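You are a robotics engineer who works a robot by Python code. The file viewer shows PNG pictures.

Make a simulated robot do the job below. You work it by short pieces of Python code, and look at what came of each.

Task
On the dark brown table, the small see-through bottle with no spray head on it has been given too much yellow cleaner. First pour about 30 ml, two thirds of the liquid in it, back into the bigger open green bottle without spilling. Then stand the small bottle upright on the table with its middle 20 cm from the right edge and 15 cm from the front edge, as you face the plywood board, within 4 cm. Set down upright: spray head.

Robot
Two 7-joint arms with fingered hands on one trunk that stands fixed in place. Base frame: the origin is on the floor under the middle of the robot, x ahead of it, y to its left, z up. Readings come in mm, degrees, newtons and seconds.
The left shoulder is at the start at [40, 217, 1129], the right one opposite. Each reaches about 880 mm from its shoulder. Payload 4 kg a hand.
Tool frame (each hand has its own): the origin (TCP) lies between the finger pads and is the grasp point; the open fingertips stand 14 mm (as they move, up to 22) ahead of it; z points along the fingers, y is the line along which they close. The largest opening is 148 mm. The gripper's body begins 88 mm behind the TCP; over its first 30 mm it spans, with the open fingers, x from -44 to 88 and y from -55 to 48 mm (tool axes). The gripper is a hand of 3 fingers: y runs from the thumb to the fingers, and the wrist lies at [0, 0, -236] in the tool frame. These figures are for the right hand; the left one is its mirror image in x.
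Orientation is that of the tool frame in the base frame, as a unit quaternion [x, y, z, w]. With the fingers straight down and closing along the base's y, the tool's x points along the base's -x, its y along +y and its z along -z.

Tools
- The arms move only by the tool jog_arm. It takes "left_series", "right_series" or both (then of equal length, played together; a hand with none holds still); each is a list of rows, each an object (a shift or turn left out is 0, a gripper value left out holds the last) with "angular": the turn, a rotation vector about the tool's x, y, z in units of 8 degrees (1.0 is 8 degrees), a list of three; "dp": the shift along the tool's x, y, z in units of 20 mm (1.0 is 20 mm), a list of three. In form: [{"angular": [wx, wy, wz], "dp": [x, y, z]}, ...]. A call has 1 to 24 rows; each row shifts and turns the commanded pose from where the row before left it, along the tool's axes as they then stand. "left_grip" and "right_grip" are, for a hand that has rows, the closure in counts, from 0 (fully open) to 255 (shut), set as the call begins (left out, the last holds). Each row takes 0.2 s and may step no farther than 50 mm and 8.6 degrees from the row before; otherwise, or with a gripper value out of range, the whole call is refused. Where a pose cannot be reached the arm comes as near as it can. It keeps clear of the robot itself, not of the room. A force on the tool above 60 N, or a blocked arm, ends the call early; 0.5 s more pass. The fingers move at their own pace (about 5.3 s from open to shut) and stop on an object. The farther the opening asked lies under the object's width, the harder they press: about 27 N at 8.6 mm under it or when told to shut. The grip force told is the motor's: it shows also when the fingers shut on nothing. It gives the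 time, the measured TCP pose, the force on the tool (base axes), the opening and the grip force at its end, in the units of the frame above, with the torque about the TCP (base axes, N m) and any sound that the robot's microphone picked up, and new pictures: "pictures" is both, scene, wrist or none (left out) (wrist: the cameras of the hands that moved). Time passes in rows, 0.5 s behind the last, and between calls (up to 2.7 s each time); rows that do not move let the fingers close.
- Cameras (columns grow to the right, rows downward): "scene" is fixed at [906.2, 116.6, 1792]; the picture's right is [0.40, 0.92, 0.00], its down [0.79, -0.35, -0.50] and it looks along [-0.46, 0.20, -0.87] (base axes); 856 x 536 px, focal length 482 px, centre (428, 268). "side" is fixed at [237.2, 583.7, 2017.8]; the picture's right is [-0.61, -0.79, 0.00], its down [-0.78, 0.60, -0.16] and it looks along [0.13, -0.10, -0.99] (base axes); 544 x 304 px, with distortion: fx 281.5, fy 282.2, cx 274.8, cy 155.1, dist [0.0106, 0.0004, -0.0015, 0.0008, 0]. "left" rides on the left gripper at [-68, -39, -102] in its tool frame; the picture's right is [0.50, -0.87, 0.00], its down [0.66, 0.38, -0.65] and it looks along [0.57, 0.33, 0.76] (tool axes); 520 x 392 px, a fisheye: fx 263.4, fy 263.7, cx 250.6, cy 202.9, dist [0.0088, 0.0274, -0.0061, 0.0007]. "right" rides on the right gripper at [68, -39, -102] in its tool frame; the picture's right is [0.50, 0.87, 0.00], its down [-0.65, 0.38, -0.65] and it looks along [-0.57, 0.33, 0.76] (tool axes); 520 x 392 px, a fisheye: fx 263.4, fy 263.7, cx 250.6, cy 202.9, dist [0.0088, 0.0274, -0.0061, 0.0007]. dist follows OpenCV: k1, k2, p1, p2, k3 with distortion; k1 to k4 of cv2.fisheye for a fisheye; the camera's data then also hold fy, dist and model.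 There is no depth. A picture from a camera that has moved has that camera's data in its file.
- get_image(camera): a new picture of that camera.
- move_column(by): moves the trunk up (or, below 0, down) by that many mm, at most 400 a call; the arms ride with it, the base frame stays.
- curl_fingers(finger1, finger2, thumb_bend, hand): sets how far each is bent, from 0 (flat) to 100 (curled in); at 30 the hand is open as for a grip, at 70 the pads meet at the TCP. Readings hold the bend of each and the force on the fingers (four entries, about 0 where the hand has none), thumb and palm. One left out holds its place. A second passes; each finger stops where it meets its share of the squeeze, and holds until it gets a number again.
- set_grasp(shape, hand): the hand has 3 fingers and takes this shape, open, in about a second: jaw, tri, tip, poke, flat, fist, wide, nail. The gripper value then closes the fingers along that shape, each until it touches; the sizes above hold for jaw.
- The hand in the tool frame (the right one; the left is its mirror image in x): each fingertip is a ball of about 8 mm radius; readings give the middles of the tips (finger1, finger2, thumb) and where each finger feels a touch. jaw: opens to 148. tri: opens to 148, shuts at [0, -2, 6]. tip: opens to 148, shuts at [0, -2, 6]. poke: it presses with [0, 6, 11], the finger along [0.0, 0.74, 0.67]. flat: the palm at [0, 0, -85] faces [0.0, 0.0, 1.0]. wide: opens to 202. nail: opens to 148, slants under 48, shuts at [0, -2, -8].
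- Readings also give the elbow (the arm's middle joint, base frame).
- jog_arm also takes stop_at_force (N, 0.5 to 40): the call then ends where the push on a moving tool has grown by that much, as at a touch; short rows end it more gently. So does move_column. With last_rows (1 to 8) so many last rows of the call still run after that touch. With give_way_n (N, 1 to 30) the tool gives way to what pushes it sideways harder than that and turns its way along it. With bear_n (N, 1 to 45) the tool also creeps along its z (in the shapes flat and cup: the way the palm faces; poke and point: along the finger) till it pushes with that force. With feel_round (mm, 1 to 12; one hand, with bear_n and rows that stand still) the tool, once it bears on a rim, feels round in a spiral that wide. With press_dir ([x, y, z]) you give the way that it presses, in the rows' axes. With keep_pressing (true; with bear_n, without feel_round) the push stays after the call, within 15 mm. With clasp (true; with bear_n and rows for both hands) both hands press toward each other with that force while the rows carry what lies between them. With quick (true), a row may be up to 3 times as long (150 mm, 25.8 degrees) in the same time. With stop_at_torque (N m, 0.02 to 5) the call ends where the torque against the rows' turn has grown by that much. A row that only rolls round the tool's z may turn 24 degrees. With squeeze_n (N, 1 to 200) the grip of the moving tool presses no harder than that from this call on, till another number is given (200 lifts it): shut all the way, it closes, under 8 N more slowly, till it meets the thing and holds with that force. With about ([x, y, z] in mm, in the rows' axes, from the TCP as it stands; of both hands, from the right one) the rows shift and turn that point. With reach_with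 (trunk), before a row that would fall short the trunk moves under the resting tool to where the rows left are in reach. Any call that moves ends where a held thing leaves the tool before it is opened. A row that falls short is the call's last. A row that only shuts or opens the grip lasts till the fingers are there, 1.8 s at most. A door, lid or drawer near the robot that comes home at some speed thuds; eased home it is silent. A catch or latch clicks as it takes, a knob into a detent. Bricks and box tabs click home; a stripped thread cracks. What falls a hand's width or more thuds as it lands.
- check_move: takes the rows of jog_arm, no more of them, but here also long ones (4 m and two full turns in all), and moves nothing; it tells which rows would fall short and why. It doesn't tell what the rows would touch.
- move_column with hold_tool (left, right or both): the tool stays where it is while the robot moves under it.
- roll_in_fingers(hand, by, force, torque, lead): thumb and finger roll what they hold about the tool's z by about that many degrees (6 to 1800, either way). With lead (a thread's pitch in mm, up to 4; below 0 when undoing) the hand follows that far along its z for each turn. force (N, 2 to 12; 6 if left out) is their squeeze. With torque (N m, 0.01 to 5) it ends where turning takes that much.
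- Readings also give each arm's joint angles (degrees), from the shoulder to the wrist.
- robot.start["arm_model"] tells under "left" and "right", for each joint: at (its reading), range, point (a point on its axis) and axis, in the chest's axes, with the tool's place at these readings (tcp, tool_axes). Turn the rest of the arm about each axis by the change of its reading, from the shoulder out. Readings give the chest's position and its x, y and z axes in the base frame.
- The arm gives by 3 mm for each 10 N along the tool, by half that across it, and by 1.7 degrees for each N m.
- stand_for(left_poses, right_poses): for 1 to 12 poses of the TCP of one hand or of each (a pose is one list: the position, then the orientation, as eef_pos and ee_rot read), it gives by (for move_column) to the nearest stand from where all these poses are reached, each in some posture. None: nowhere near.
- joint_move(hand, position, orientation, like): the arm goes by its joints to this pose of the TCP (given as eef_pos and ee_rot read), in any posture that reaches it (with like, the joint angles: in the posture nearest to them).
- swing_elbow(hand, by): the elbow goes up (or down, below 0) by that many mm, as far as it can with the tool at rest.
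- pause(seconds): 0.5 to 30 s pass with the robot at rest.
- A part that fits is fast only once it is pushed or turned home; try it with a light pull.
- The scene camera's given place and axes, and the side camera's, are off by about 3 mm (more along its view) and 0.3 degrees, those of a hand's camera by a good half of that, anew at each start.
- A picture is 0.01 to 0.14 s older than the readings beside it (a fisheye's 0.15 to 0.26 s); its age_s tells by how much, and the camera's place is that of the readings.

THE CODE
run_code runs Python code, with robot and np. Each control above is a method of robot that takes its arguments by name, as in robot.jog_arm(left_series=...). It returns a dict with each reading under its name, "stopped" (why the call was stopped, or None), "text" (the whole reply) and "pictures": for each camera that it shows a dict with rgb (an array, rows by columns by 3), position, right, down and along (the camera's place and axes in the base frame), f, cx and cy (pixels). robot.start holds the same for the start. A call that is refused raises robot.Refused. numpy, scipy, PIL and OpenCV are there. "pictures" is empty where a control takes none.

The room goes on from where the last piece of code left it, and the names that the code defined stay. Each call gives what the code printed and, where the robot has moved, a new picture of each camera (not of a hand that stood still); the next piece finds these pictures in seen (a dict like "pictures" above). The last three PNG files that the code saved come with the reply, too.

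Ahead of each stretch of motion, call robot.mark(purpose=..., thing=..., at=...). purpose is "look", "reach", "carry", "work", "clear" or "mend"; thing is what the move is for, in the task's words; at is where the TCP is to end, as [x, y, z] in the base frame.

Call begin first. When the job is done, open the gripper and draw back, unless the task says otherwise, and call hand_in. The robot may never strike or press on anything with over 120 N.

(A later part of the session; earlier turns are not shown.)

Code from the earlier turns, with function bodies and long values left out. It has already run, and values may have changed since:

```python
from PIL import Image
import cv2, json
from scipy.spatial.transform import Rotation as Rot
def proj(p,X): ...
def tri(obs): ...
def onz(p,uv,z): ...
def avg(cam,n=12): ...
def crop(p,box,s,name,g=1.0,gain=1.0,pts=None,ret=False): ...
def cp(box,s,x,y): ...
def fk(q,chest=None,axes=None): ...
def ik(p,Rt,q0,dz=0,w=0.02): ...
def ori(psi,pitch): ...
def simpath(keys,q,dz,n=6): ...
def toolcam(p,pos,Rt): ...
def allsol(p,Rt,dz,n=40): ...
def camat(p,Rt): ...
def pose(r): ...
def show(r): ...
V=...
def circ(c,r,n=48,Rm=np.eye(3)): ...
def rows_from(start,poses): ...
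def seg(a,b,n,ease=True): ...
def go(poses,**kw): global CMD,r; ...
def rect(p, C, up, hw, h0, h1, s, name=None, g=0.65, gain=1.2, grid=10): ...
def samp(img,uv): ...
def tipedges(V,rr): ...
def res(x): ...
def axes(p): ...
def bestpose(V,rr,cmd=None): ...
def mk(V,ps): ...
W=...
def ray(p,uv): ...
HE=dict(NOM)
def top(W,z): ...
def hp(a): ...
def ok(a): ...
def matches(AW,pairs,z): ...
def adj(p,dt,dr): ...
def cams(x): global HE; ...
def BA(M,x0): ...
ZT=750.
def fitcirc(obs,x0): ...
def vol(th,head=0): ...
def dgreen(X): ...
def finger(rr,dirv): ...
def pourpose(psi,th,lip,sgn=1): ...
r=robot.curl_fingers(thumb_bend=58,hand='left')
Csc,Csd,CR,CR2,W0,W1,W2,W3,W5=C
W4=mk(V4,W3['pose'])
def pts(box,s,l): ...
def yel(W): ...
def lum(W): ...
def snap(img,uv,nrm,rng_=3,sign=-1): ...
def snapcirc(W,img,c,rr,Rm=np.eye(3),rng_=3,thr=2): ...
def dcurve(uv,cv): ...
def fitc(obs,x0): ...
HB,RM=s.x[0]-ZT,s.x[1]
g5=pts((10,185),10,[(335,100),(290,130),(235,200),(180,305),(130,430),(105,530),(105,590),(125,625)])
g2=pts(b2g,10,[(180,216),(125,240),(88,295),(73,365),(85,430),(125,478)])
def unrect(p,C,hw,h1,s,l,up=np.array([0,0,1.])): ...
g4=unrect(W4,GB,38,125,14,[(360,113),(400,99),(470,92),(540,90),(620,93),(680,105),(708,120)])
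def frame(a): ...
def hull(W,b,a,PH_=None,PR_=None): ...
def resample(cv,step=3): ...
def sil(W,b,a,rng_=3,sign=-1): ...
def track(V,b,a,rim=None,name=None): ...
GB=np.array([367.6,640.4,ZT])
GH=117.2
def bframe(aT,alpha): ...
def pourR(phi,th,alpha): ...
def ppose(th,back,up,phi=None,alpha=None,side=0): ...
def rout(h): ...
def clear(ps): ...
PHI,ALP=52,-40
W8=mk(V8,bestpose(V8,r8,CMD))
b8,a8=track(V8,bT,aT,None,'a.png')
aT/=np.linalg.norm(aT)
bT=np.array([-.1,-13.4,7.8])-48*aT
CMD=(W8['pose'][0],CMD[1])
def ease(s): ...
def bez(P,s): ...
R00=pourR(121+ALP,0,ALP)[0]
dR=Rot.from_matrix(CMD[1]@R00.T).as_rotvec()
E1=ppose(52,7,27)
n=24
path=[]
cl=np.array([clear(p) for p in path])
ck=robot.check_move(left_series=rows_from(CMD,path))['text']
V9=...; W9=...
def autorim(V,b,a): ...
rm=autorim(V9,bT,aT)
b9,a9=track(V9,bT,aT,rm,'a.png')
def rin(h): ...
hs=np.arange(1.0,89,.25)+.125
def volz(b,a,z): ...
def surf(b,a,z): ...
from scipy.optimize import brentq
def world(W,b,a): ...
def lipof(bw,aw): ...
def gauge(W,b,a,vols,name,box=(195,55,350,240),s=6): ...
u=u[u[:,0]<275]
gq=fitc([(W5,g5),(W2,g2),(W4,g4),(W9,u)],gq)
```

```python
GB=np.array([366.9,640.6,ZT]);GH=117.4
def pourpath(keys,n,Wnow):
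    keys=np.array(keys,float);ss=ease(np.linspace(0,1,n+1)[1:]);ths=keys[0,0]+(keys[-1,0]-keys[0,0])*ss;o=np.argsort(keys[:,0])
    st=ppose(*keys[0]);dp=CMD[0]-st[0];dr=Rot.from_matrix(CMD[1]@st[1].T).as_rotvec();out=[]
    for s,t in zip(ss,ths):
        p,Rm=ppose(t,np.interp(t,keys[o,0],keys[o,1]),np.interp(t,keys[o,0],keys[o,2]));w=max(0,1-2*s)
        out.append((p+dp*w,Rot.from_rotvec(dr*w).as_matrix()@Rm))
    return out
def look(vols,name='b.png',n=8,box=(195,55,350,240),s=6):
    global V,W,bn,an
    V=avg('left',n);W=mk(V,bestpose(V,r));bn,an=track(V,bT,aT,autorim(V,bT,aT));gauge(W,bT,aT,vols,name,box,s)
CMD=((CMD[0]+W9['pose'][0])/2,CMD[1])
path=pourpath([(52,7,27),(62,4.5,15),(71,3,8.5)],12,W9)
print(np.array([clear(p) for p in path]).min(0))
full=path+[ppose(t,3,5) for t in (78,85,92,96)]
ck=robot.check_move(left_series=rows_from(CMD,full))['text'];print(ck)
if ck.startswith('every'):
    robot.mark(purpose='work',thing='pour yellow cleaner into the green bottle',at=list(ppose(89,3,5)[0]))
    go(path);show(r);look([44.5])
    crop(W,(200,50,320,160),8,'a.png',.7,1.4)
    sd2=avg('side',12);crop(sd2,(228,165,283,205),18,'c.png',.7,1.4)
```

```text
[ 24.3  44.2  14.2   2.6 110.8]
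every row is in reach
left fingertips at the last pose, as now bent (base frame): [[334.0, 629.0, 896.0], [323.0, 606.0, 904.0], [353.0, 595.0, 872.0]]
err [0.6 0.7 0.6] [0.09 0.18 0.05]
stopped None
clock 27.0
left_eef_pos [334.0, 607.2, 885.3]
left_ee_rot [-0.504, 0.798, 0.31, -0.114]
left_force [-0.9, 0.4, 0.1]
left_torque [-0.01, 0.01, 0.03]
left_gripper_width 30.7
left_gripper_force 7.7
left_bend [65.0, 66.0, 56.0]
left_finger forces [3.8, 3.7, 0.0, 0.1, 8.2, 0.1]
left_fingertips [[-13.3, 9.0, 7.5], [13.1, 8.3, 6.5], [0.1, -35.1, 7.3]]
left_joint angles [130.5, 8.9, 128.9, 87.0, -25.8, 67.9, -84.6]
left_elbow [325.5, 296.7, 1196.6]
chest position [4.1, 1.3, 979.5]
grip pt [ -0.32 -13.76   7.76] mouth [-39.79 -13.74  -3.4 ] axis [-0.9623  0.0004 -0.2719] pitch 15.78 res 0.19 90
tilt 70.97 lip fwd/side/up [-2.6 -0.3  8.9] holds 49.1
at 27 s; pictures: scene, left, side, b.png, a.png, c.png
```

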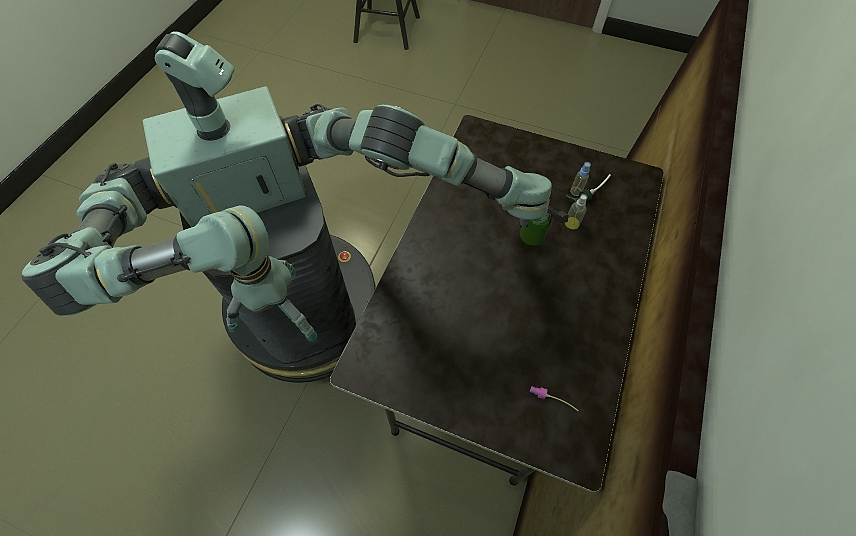

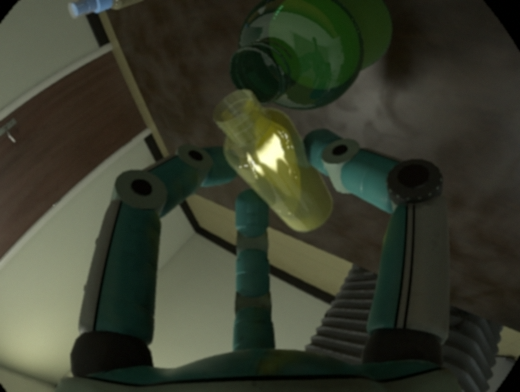

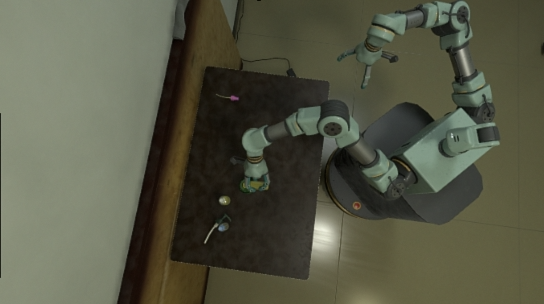

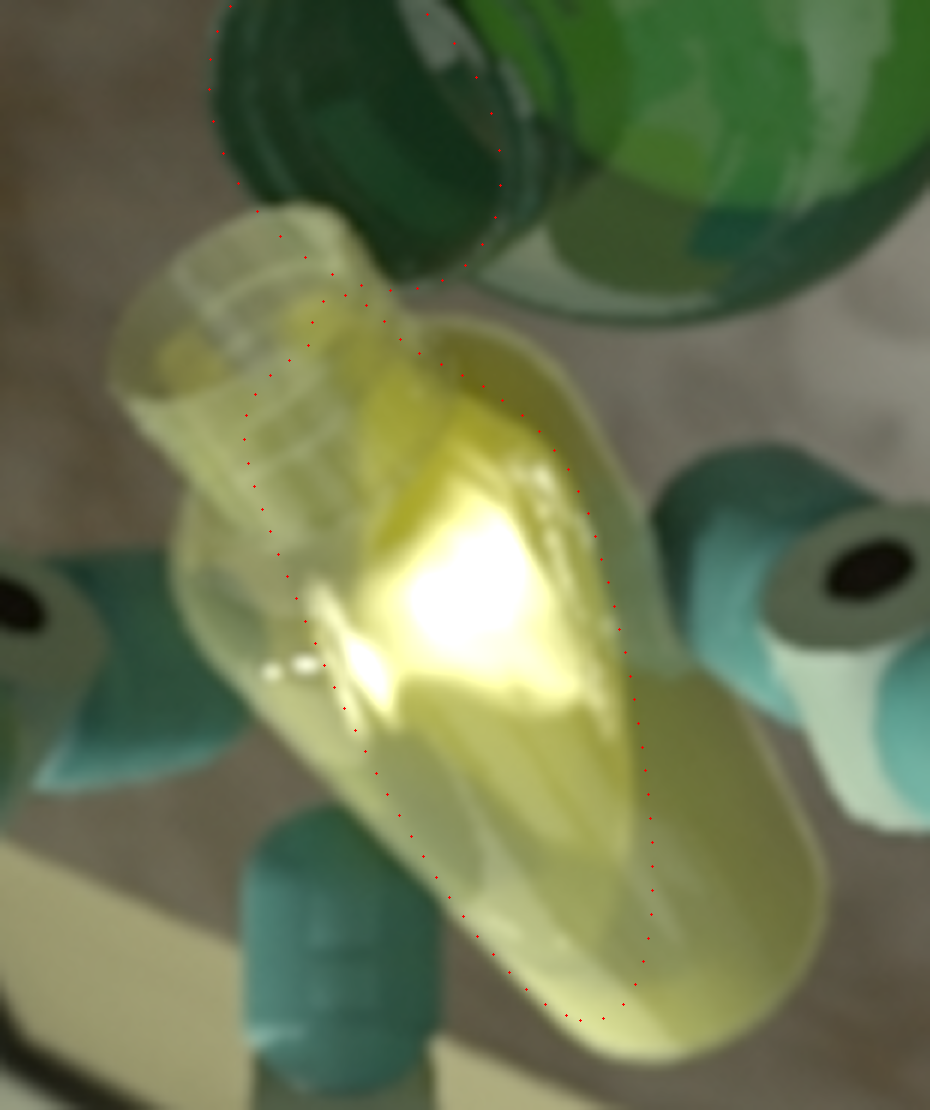

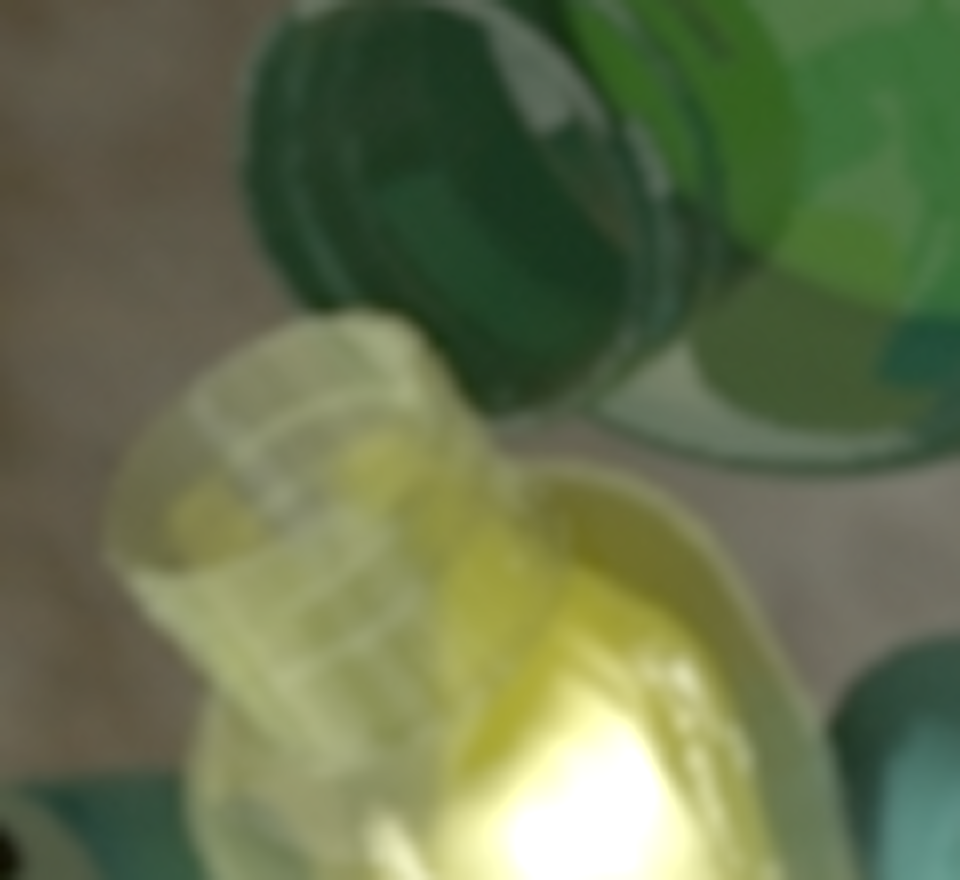

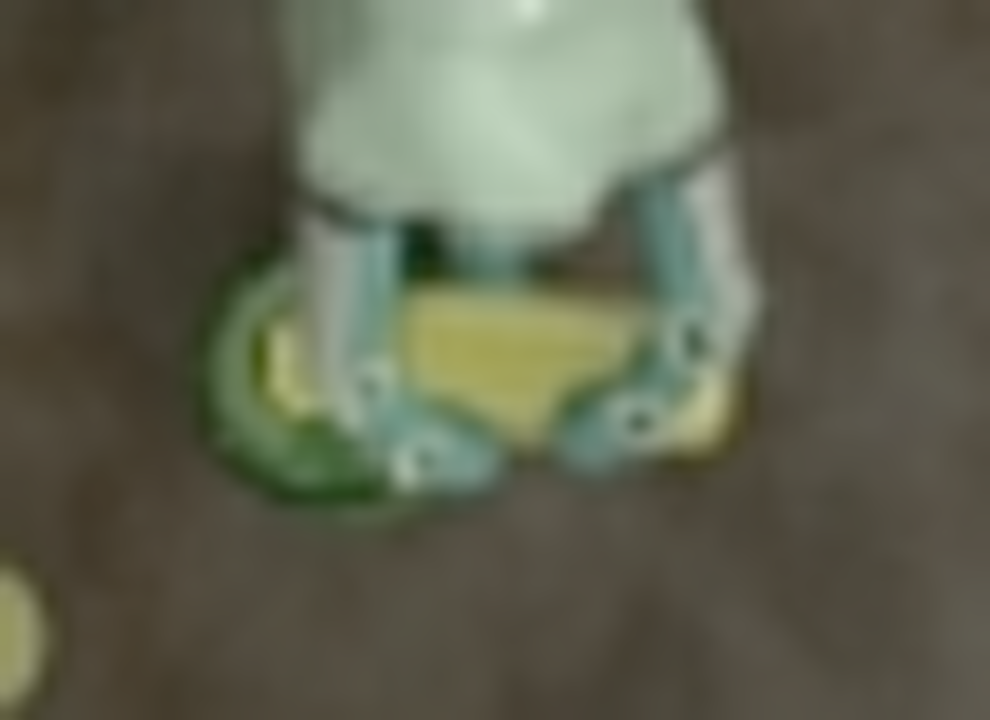

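```python
V10,W10=V,W
CMD=((CMD[0]+W['pose'][0])/2,CMD[1])
path=pourpath([(71,3,8.5),(76,3.5,6.8),(82,3.8,5.3)],20,W)
print(np.array([clear(p) for p in path]).min(0))
go(path,pictures='wrist');show(r)
Vs=r['pictures']['left'];crop(Vs,(200,50,320,160),8,'a.png',.7,1.4)
look([30,38],n=4)
crop(W,(200,50,320,160),8,'c.png',.7,1.4)
```

```text
[ 24.2  44.   14.7   2.4 103.6]
err [-1.3 -0.5  1. ] [ 0.19  0.02 -0.01]
stopped None
clock 31.6
left_eef_pos [333.2, 607.3, 890.8]
left_ee_rot [-0.475, 0.811, 0.278, -0.197]
left_force [0.3, -0.9, -0.5]
left_torque [0.03, -0.03, 0.0]
left_gripper_width 30.7
left_gripper_force 7.6
left_bend [65.0, 66.0, 56.0]
left_finger forces [3.8, 3.8, 0.0, 0.0, 8.3, 0.0]
left_fingertips [[-13.3, 9.0, 7.5], [13.1, 8.3, 6.5], [0.1, -35.1, 7.3]]
left_joint angles [127.1, 12.9, 128.2, 76.3, -29.4, 85.0, -100.0]
left_elbow [332.8, 323.3, 1177.6]
chest position [4.2, 1.4, 979.1]
grip pt [ -0.05 -13.68   7.81] mouth [-39.55 -13.69  -3.25] axis [-0.963  -0.0002 -0.2696] pitch 15.64 res 0.27 78
tilt 81.86 lip fwd/side/up [-4.8  0.2  5.3] holds 28.7
at 32 s; pictures: scene, left, side, a.png, b.png, c.png
```

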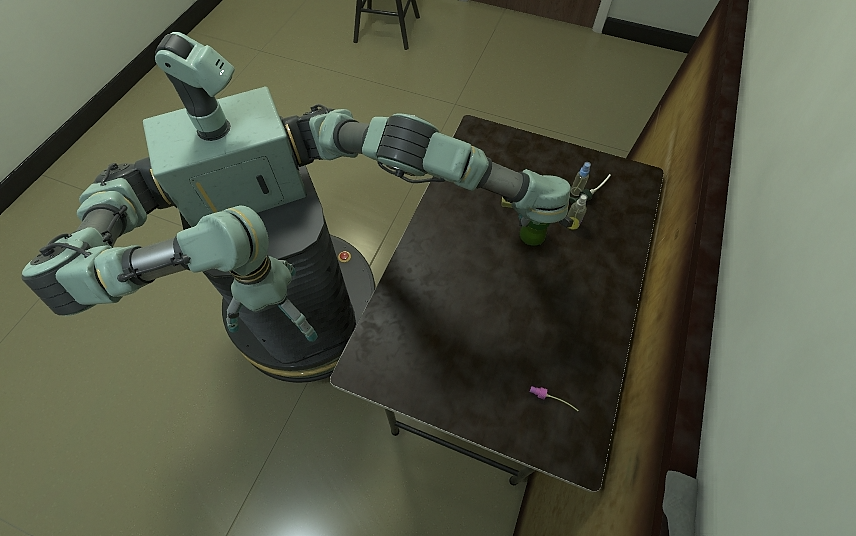

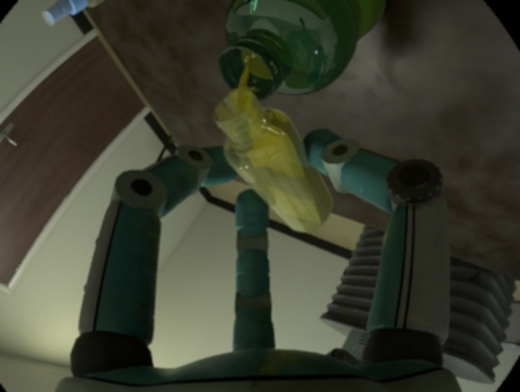

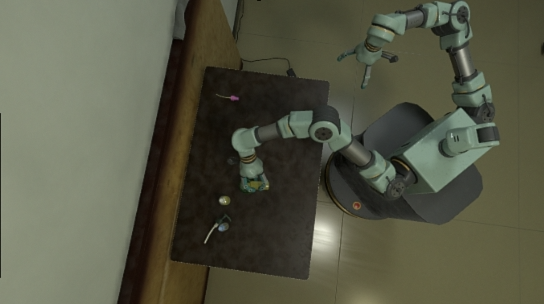

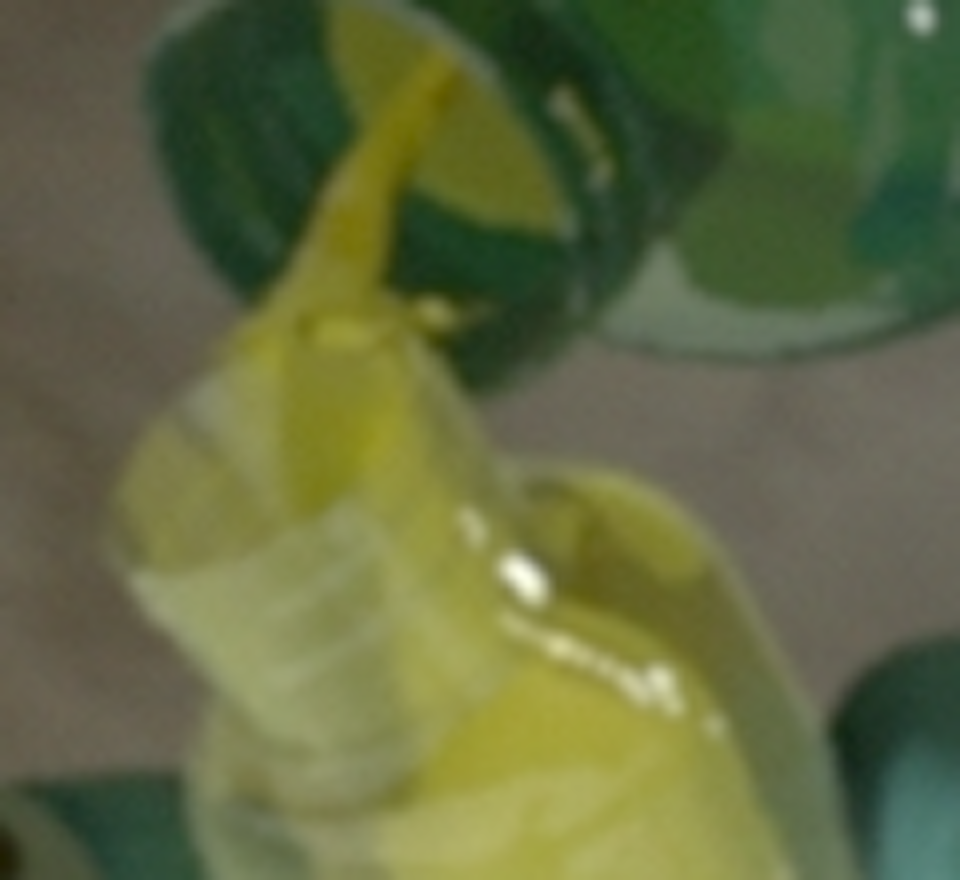

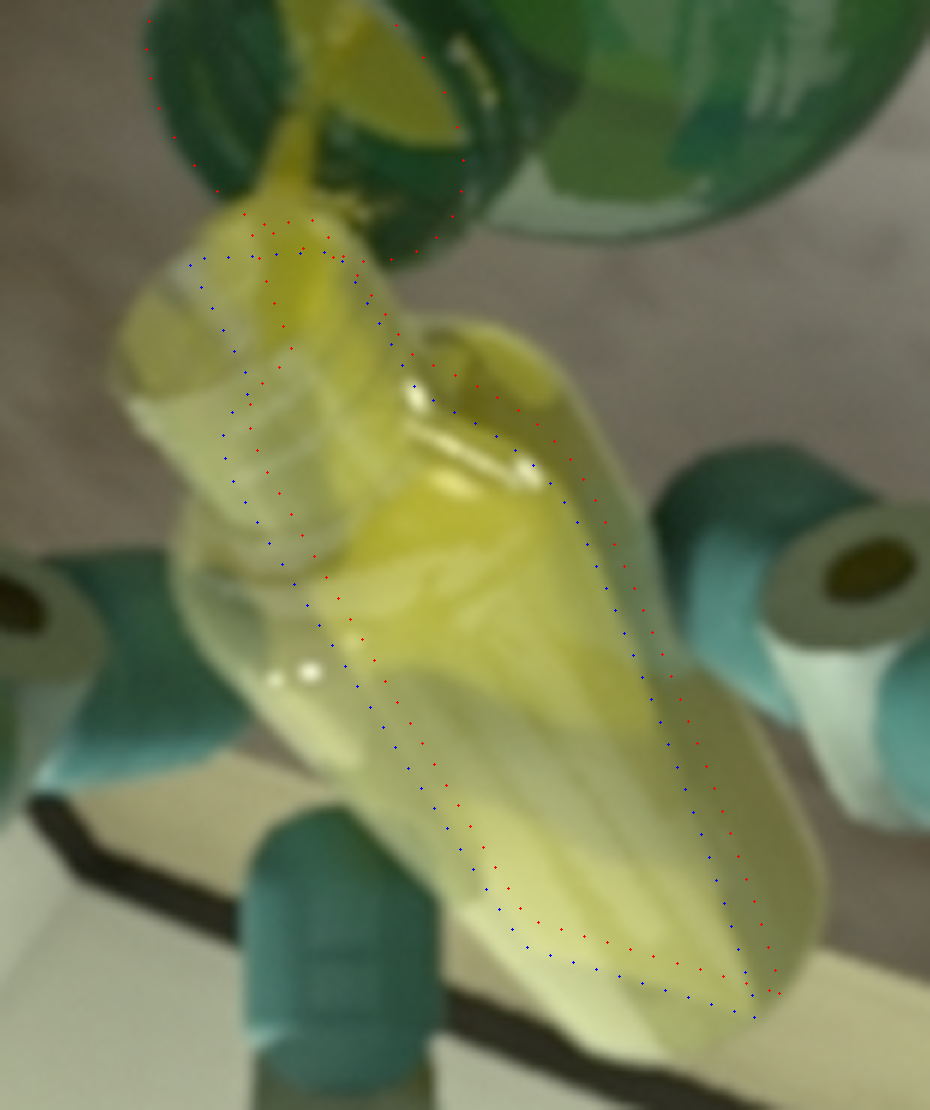

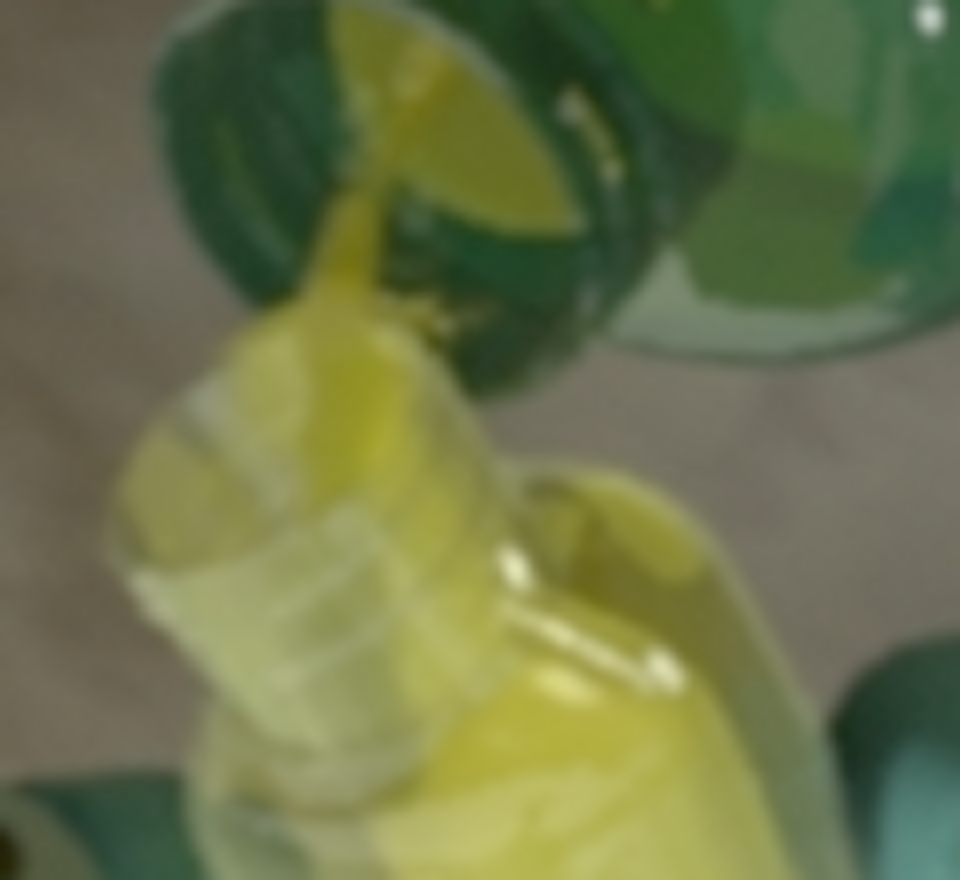

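```python
V11,W11=V,W
CMD=((CMD[0]+W['pose'][0])/2,CMD[1])
path=pourpath([(82,3.8,5.3),(88.8,3.3,4.8)],15,W)
print(np.array([clear(p) for p in path]).min(0))
go(path+[path[-1]]*3,pictures='wrist');show(r)
Vs=r['pictures']['left'];crop(Vs,(190,35,320,160),7,'a.png',.7,1.4)
look([15,22],n=4)
crop(W,(195,55,350,240),6,'c.png',.9,1.6)
```

```text
[25.  45.8 20.1  2.9 97.7]
err [ 0.1  0.9 -0.4] [-0.16  0.33 -0.1 ]
stopped None
clock 38.4
left_eef_pos [336.3, 611.0, 893.8]
left_ee_rot [-0.453, 0.816, 0.256, -0.252]
left_force [-0.3, -0.7, -0.2]
left_torque [-0.01, -0.03, 0.01]
left_gripper_width 30.7
left_gripper_force 8.0
left_bend [65.0, 66.0, 56.0]
left_finger forces [3.8, 4.0, 0.1, 0.0, 8.2, 0.1]
left_fingertips [[-13.3, 9.0, 7.5], [13.1, 8.3, 6.5], [0.1, -35.1, 7.3]]
left_joint angles [123.2, 15.7, 126.6, 67.2, -32.4, 98.2, -112.2]
left_elbow [335.9, 338.9, 1155.9]
chest position [4.9, 1.4, 979.0]
grip pt [ -0.05 -13.76   7.72] mouth [-39.5  -13.63  -3.53] axis [-0.9617  0.0032 -0.2742] pitch 15.91 res 0.29 75
tilt 89.11 lip fwd/side/up [-3.1  0.1  4.8] holds 13.5
at 39 s; pictures: scene, left, side, a.png, b.png, c.png
```

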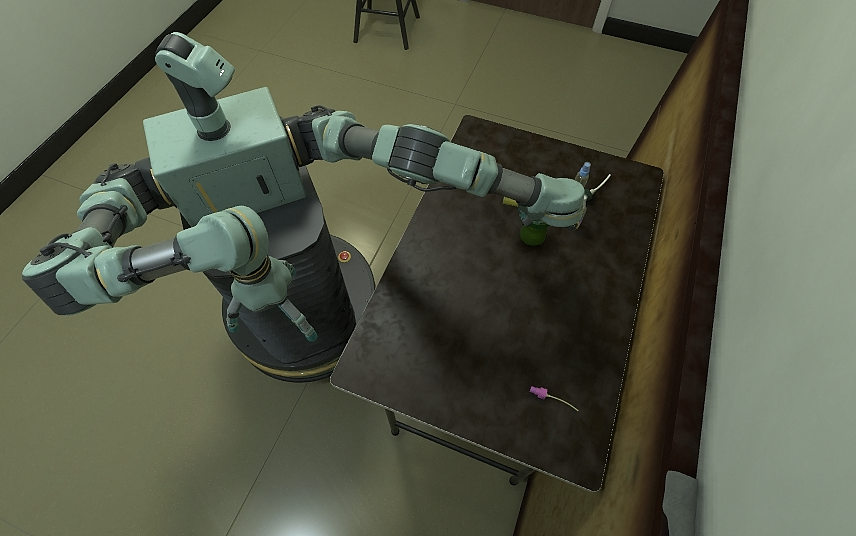

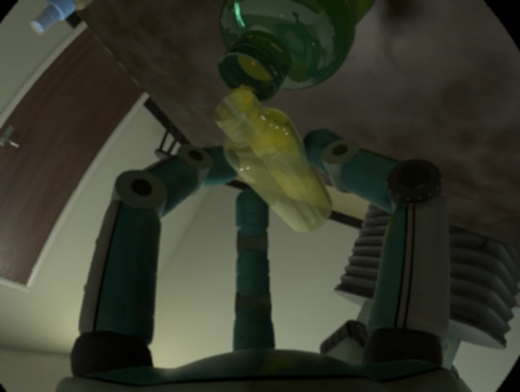

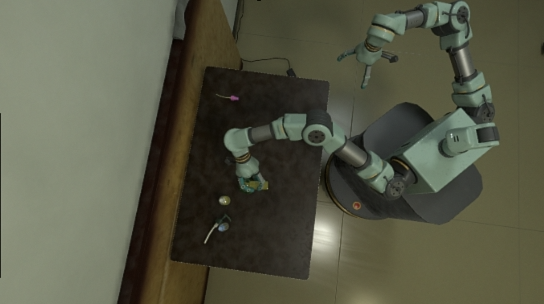

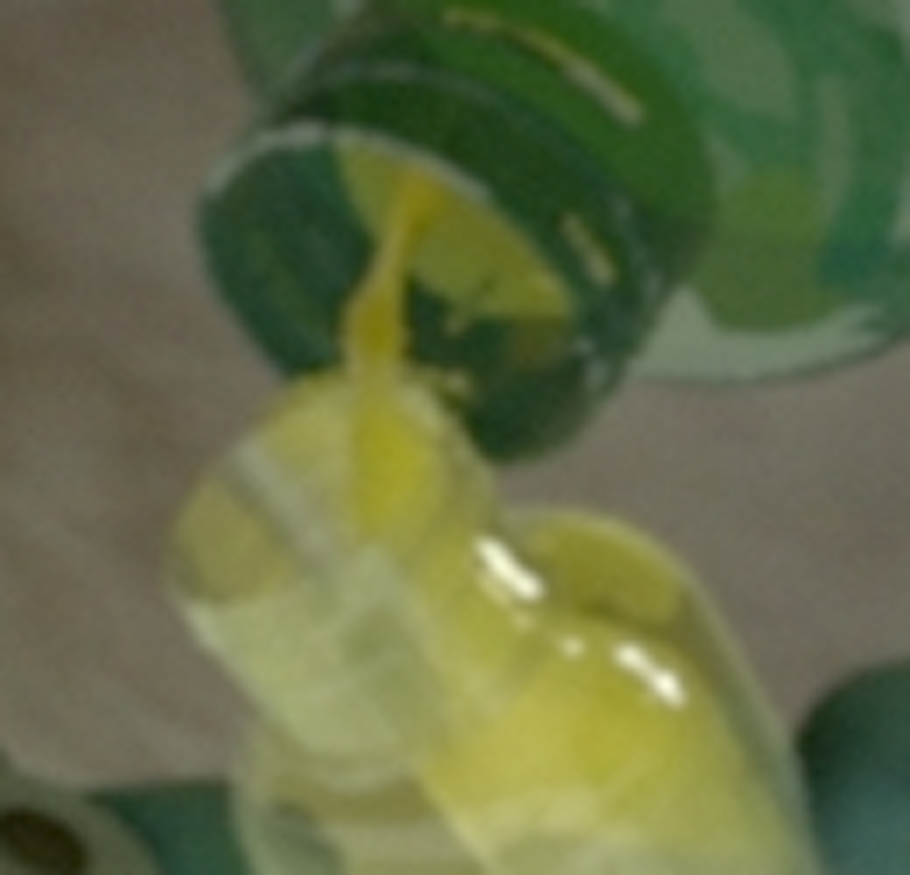

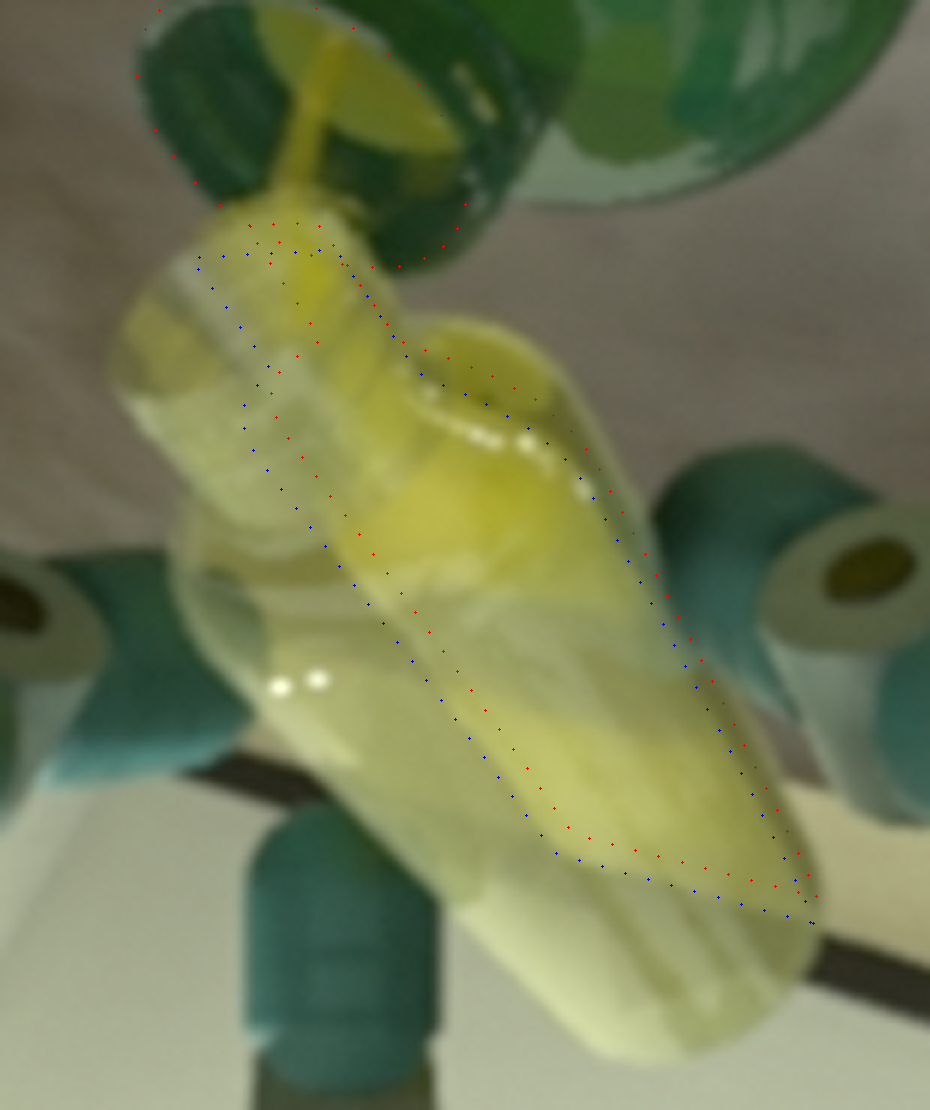

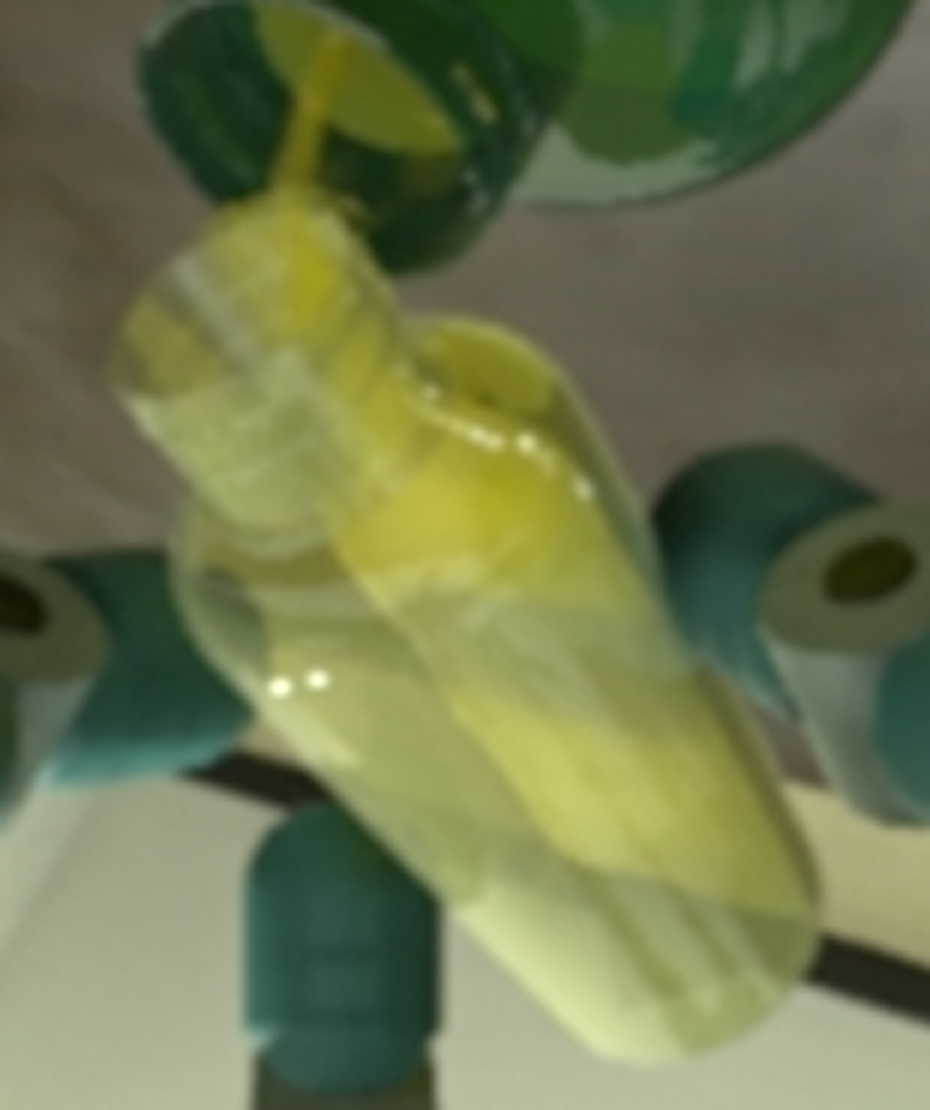

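```python
look([15,22],n=16);V12,W12=V,W
gauge(W,bn,an,[15,19],'b.png')
crop(W,(195,55,350,240),6,'c.png',.9,1.6)
R4=avg('right',12);sc4=avg('scene',12)
bw,aw=world(W,bn,an)
print(proj(CR2,[bw,bw+89*aw]))
a=crop(sc4,(490,185,540,225),12,None,.7,1.4,ret=True);b=crop(R4,(470,205,520,275),12,None,.7,1.4,ret=True)
Image.fromarray(np.vstack([a,b])).save('a.png')
```

```text
grip pt [ -0.08 -13.73   7.76] mouth [-39.52 -13.58  -3.52] axis [-0.9615  0.0035 -0.2748] pitch 15.95 res 0.28 75
tilt 89.11 lip fwd/side/up [-3.1  0.   4.8] holds 13.5
tilt 88.05 lip fwd/side/up [-3.  -0.4  5.4] holds 15.6
[[537.82332829 218.44907042]
 [523.91901267 246.93239807]]
at 40 s; pictures: b.png, c.png, a.png
```

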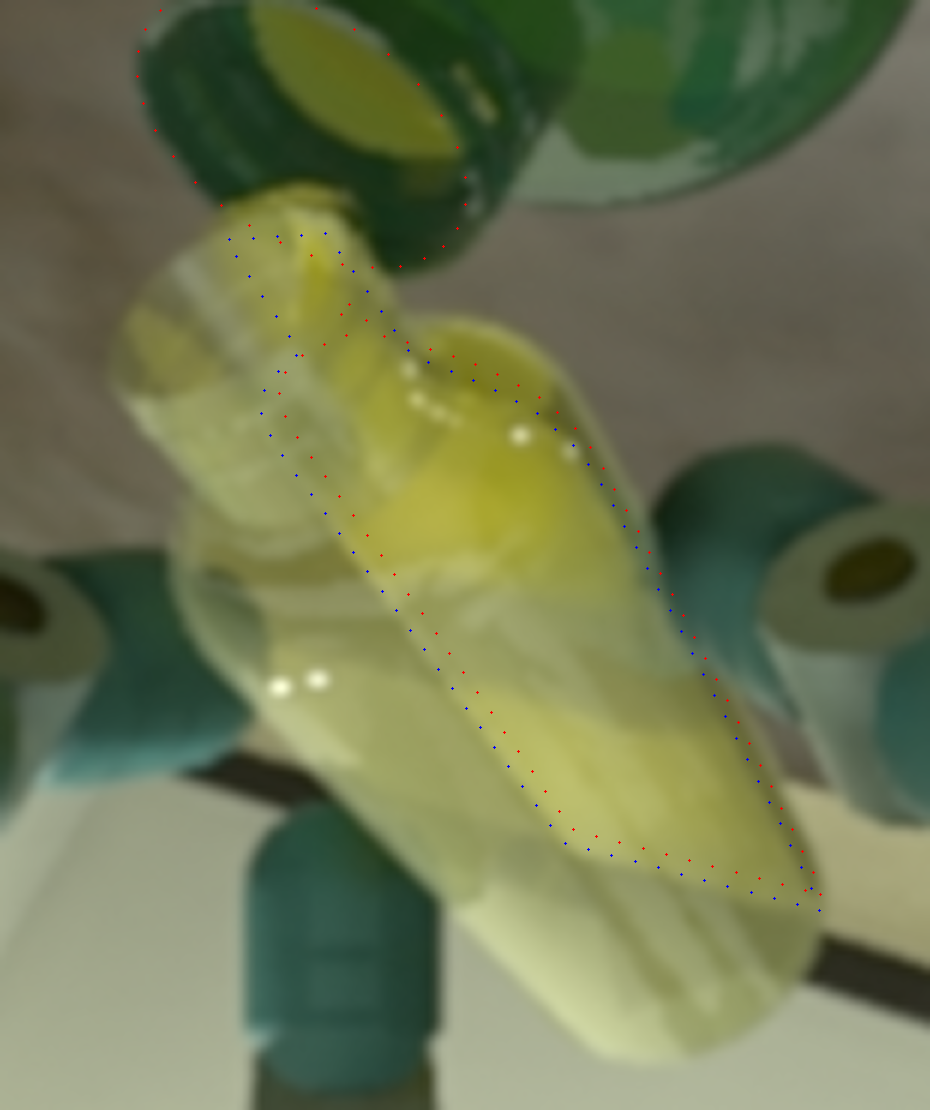

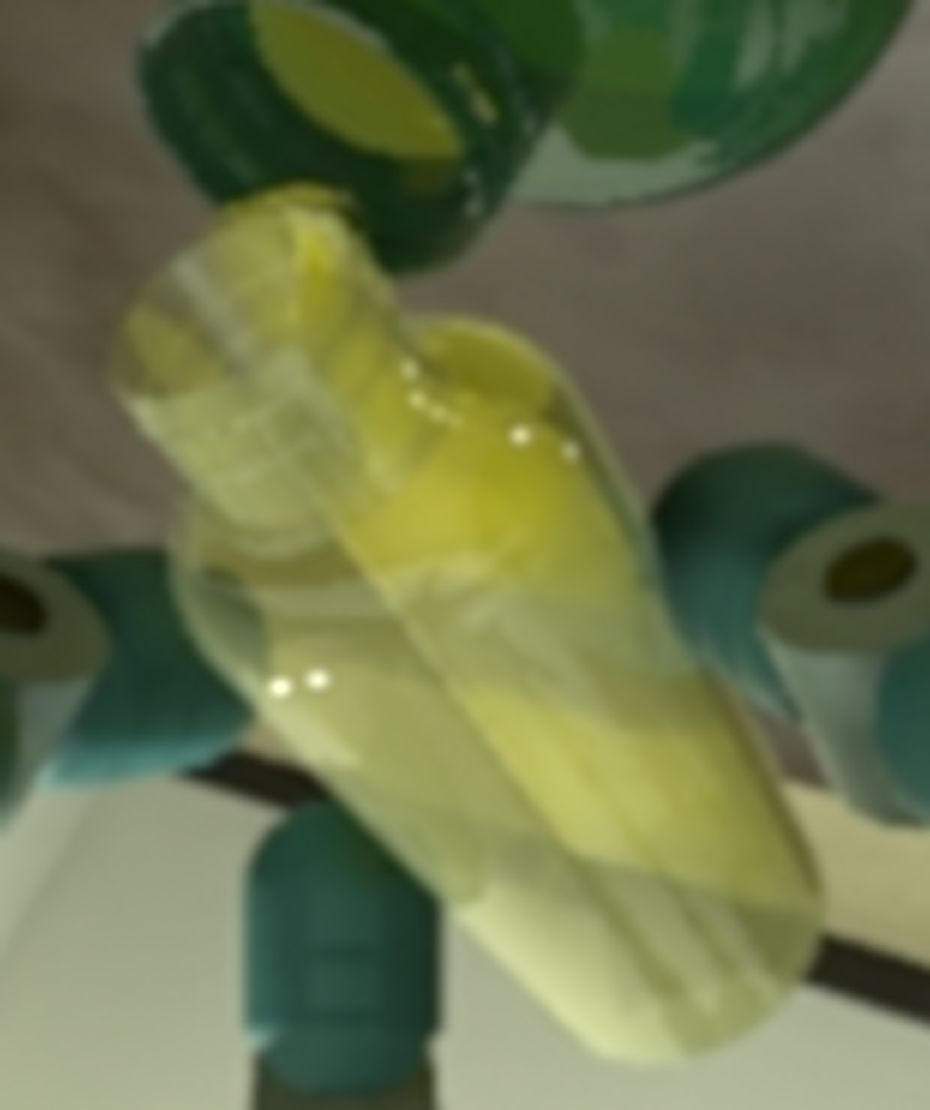

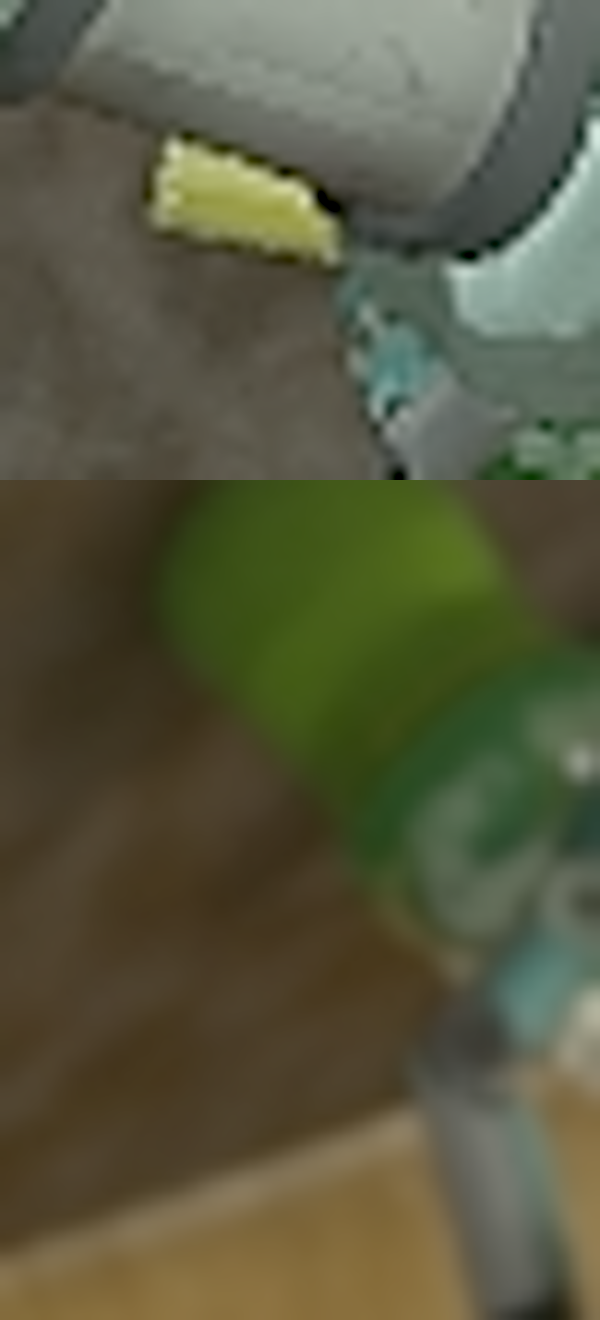

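```python
path=pourpath([(88.8,3.3,4.8),(90.3,3.0,4.6)],3,W)
go(path+[path[-1]]*5,pictures='wrist');show(r)
Vs=r['pictures']['left'];crop(Vs,(190,35,320,160),7,'a.png',.7,1.4)
_=avg('left',10)
look([15,19],n=12);V13,W13=V,W
gauge(W,bn,an,[15,19],'b.png')
crop(W,(195,55,350,240),6,'c.png',.9,1.6)
```

```text
err [-1.5  0.1  1.7] [-0.07 -0.1  -0.03]
stopped None
clock 41.5
left_eef_pos [335.3, 610.9, 896.7]
left_ee_rot [-0.45, 0.817, 0.25, -0.26]
left_force [0.2, 0.2, -0.7]
left_torque [0.0, -0.02, 0.0]
left_gripper_width 30.7
left_gripper_force 8.4
left_bend [65.0, 66.0, 56.0]
left_finger forces [3.8, 4.0, 0.0, 0.0, 8.2, 0.0]
left_fingertips [[-13.3, 9.0, 7.5], [13.1, 8.3, 6.5], [0.1, -35.1, 7.3]]
left_joint angles [123.0, 16.3, 126.6, 65.9, -33.3, 100.3, -114.1]
left_elbow [338.2, 339.9, 1150.5]
chest position [4.9, 1.4, 979.0]
grip pt [ -0.19 -13.76   7.61] mouth [-39.61 -13.73  -3.75] axis [-0.9609  0.0006 -0.2768] pitch 16.07 res 0.27 74
tilt 90.22 lip fwd/side/up [-3.3  0.5  6.3] holds 11.4
tilt 89.17 lip fwd/side/up [-3.1 -0.1  7. ] holds 13.4
at 42 s; pictures: scene, side, a.png, b.png, c.png
```

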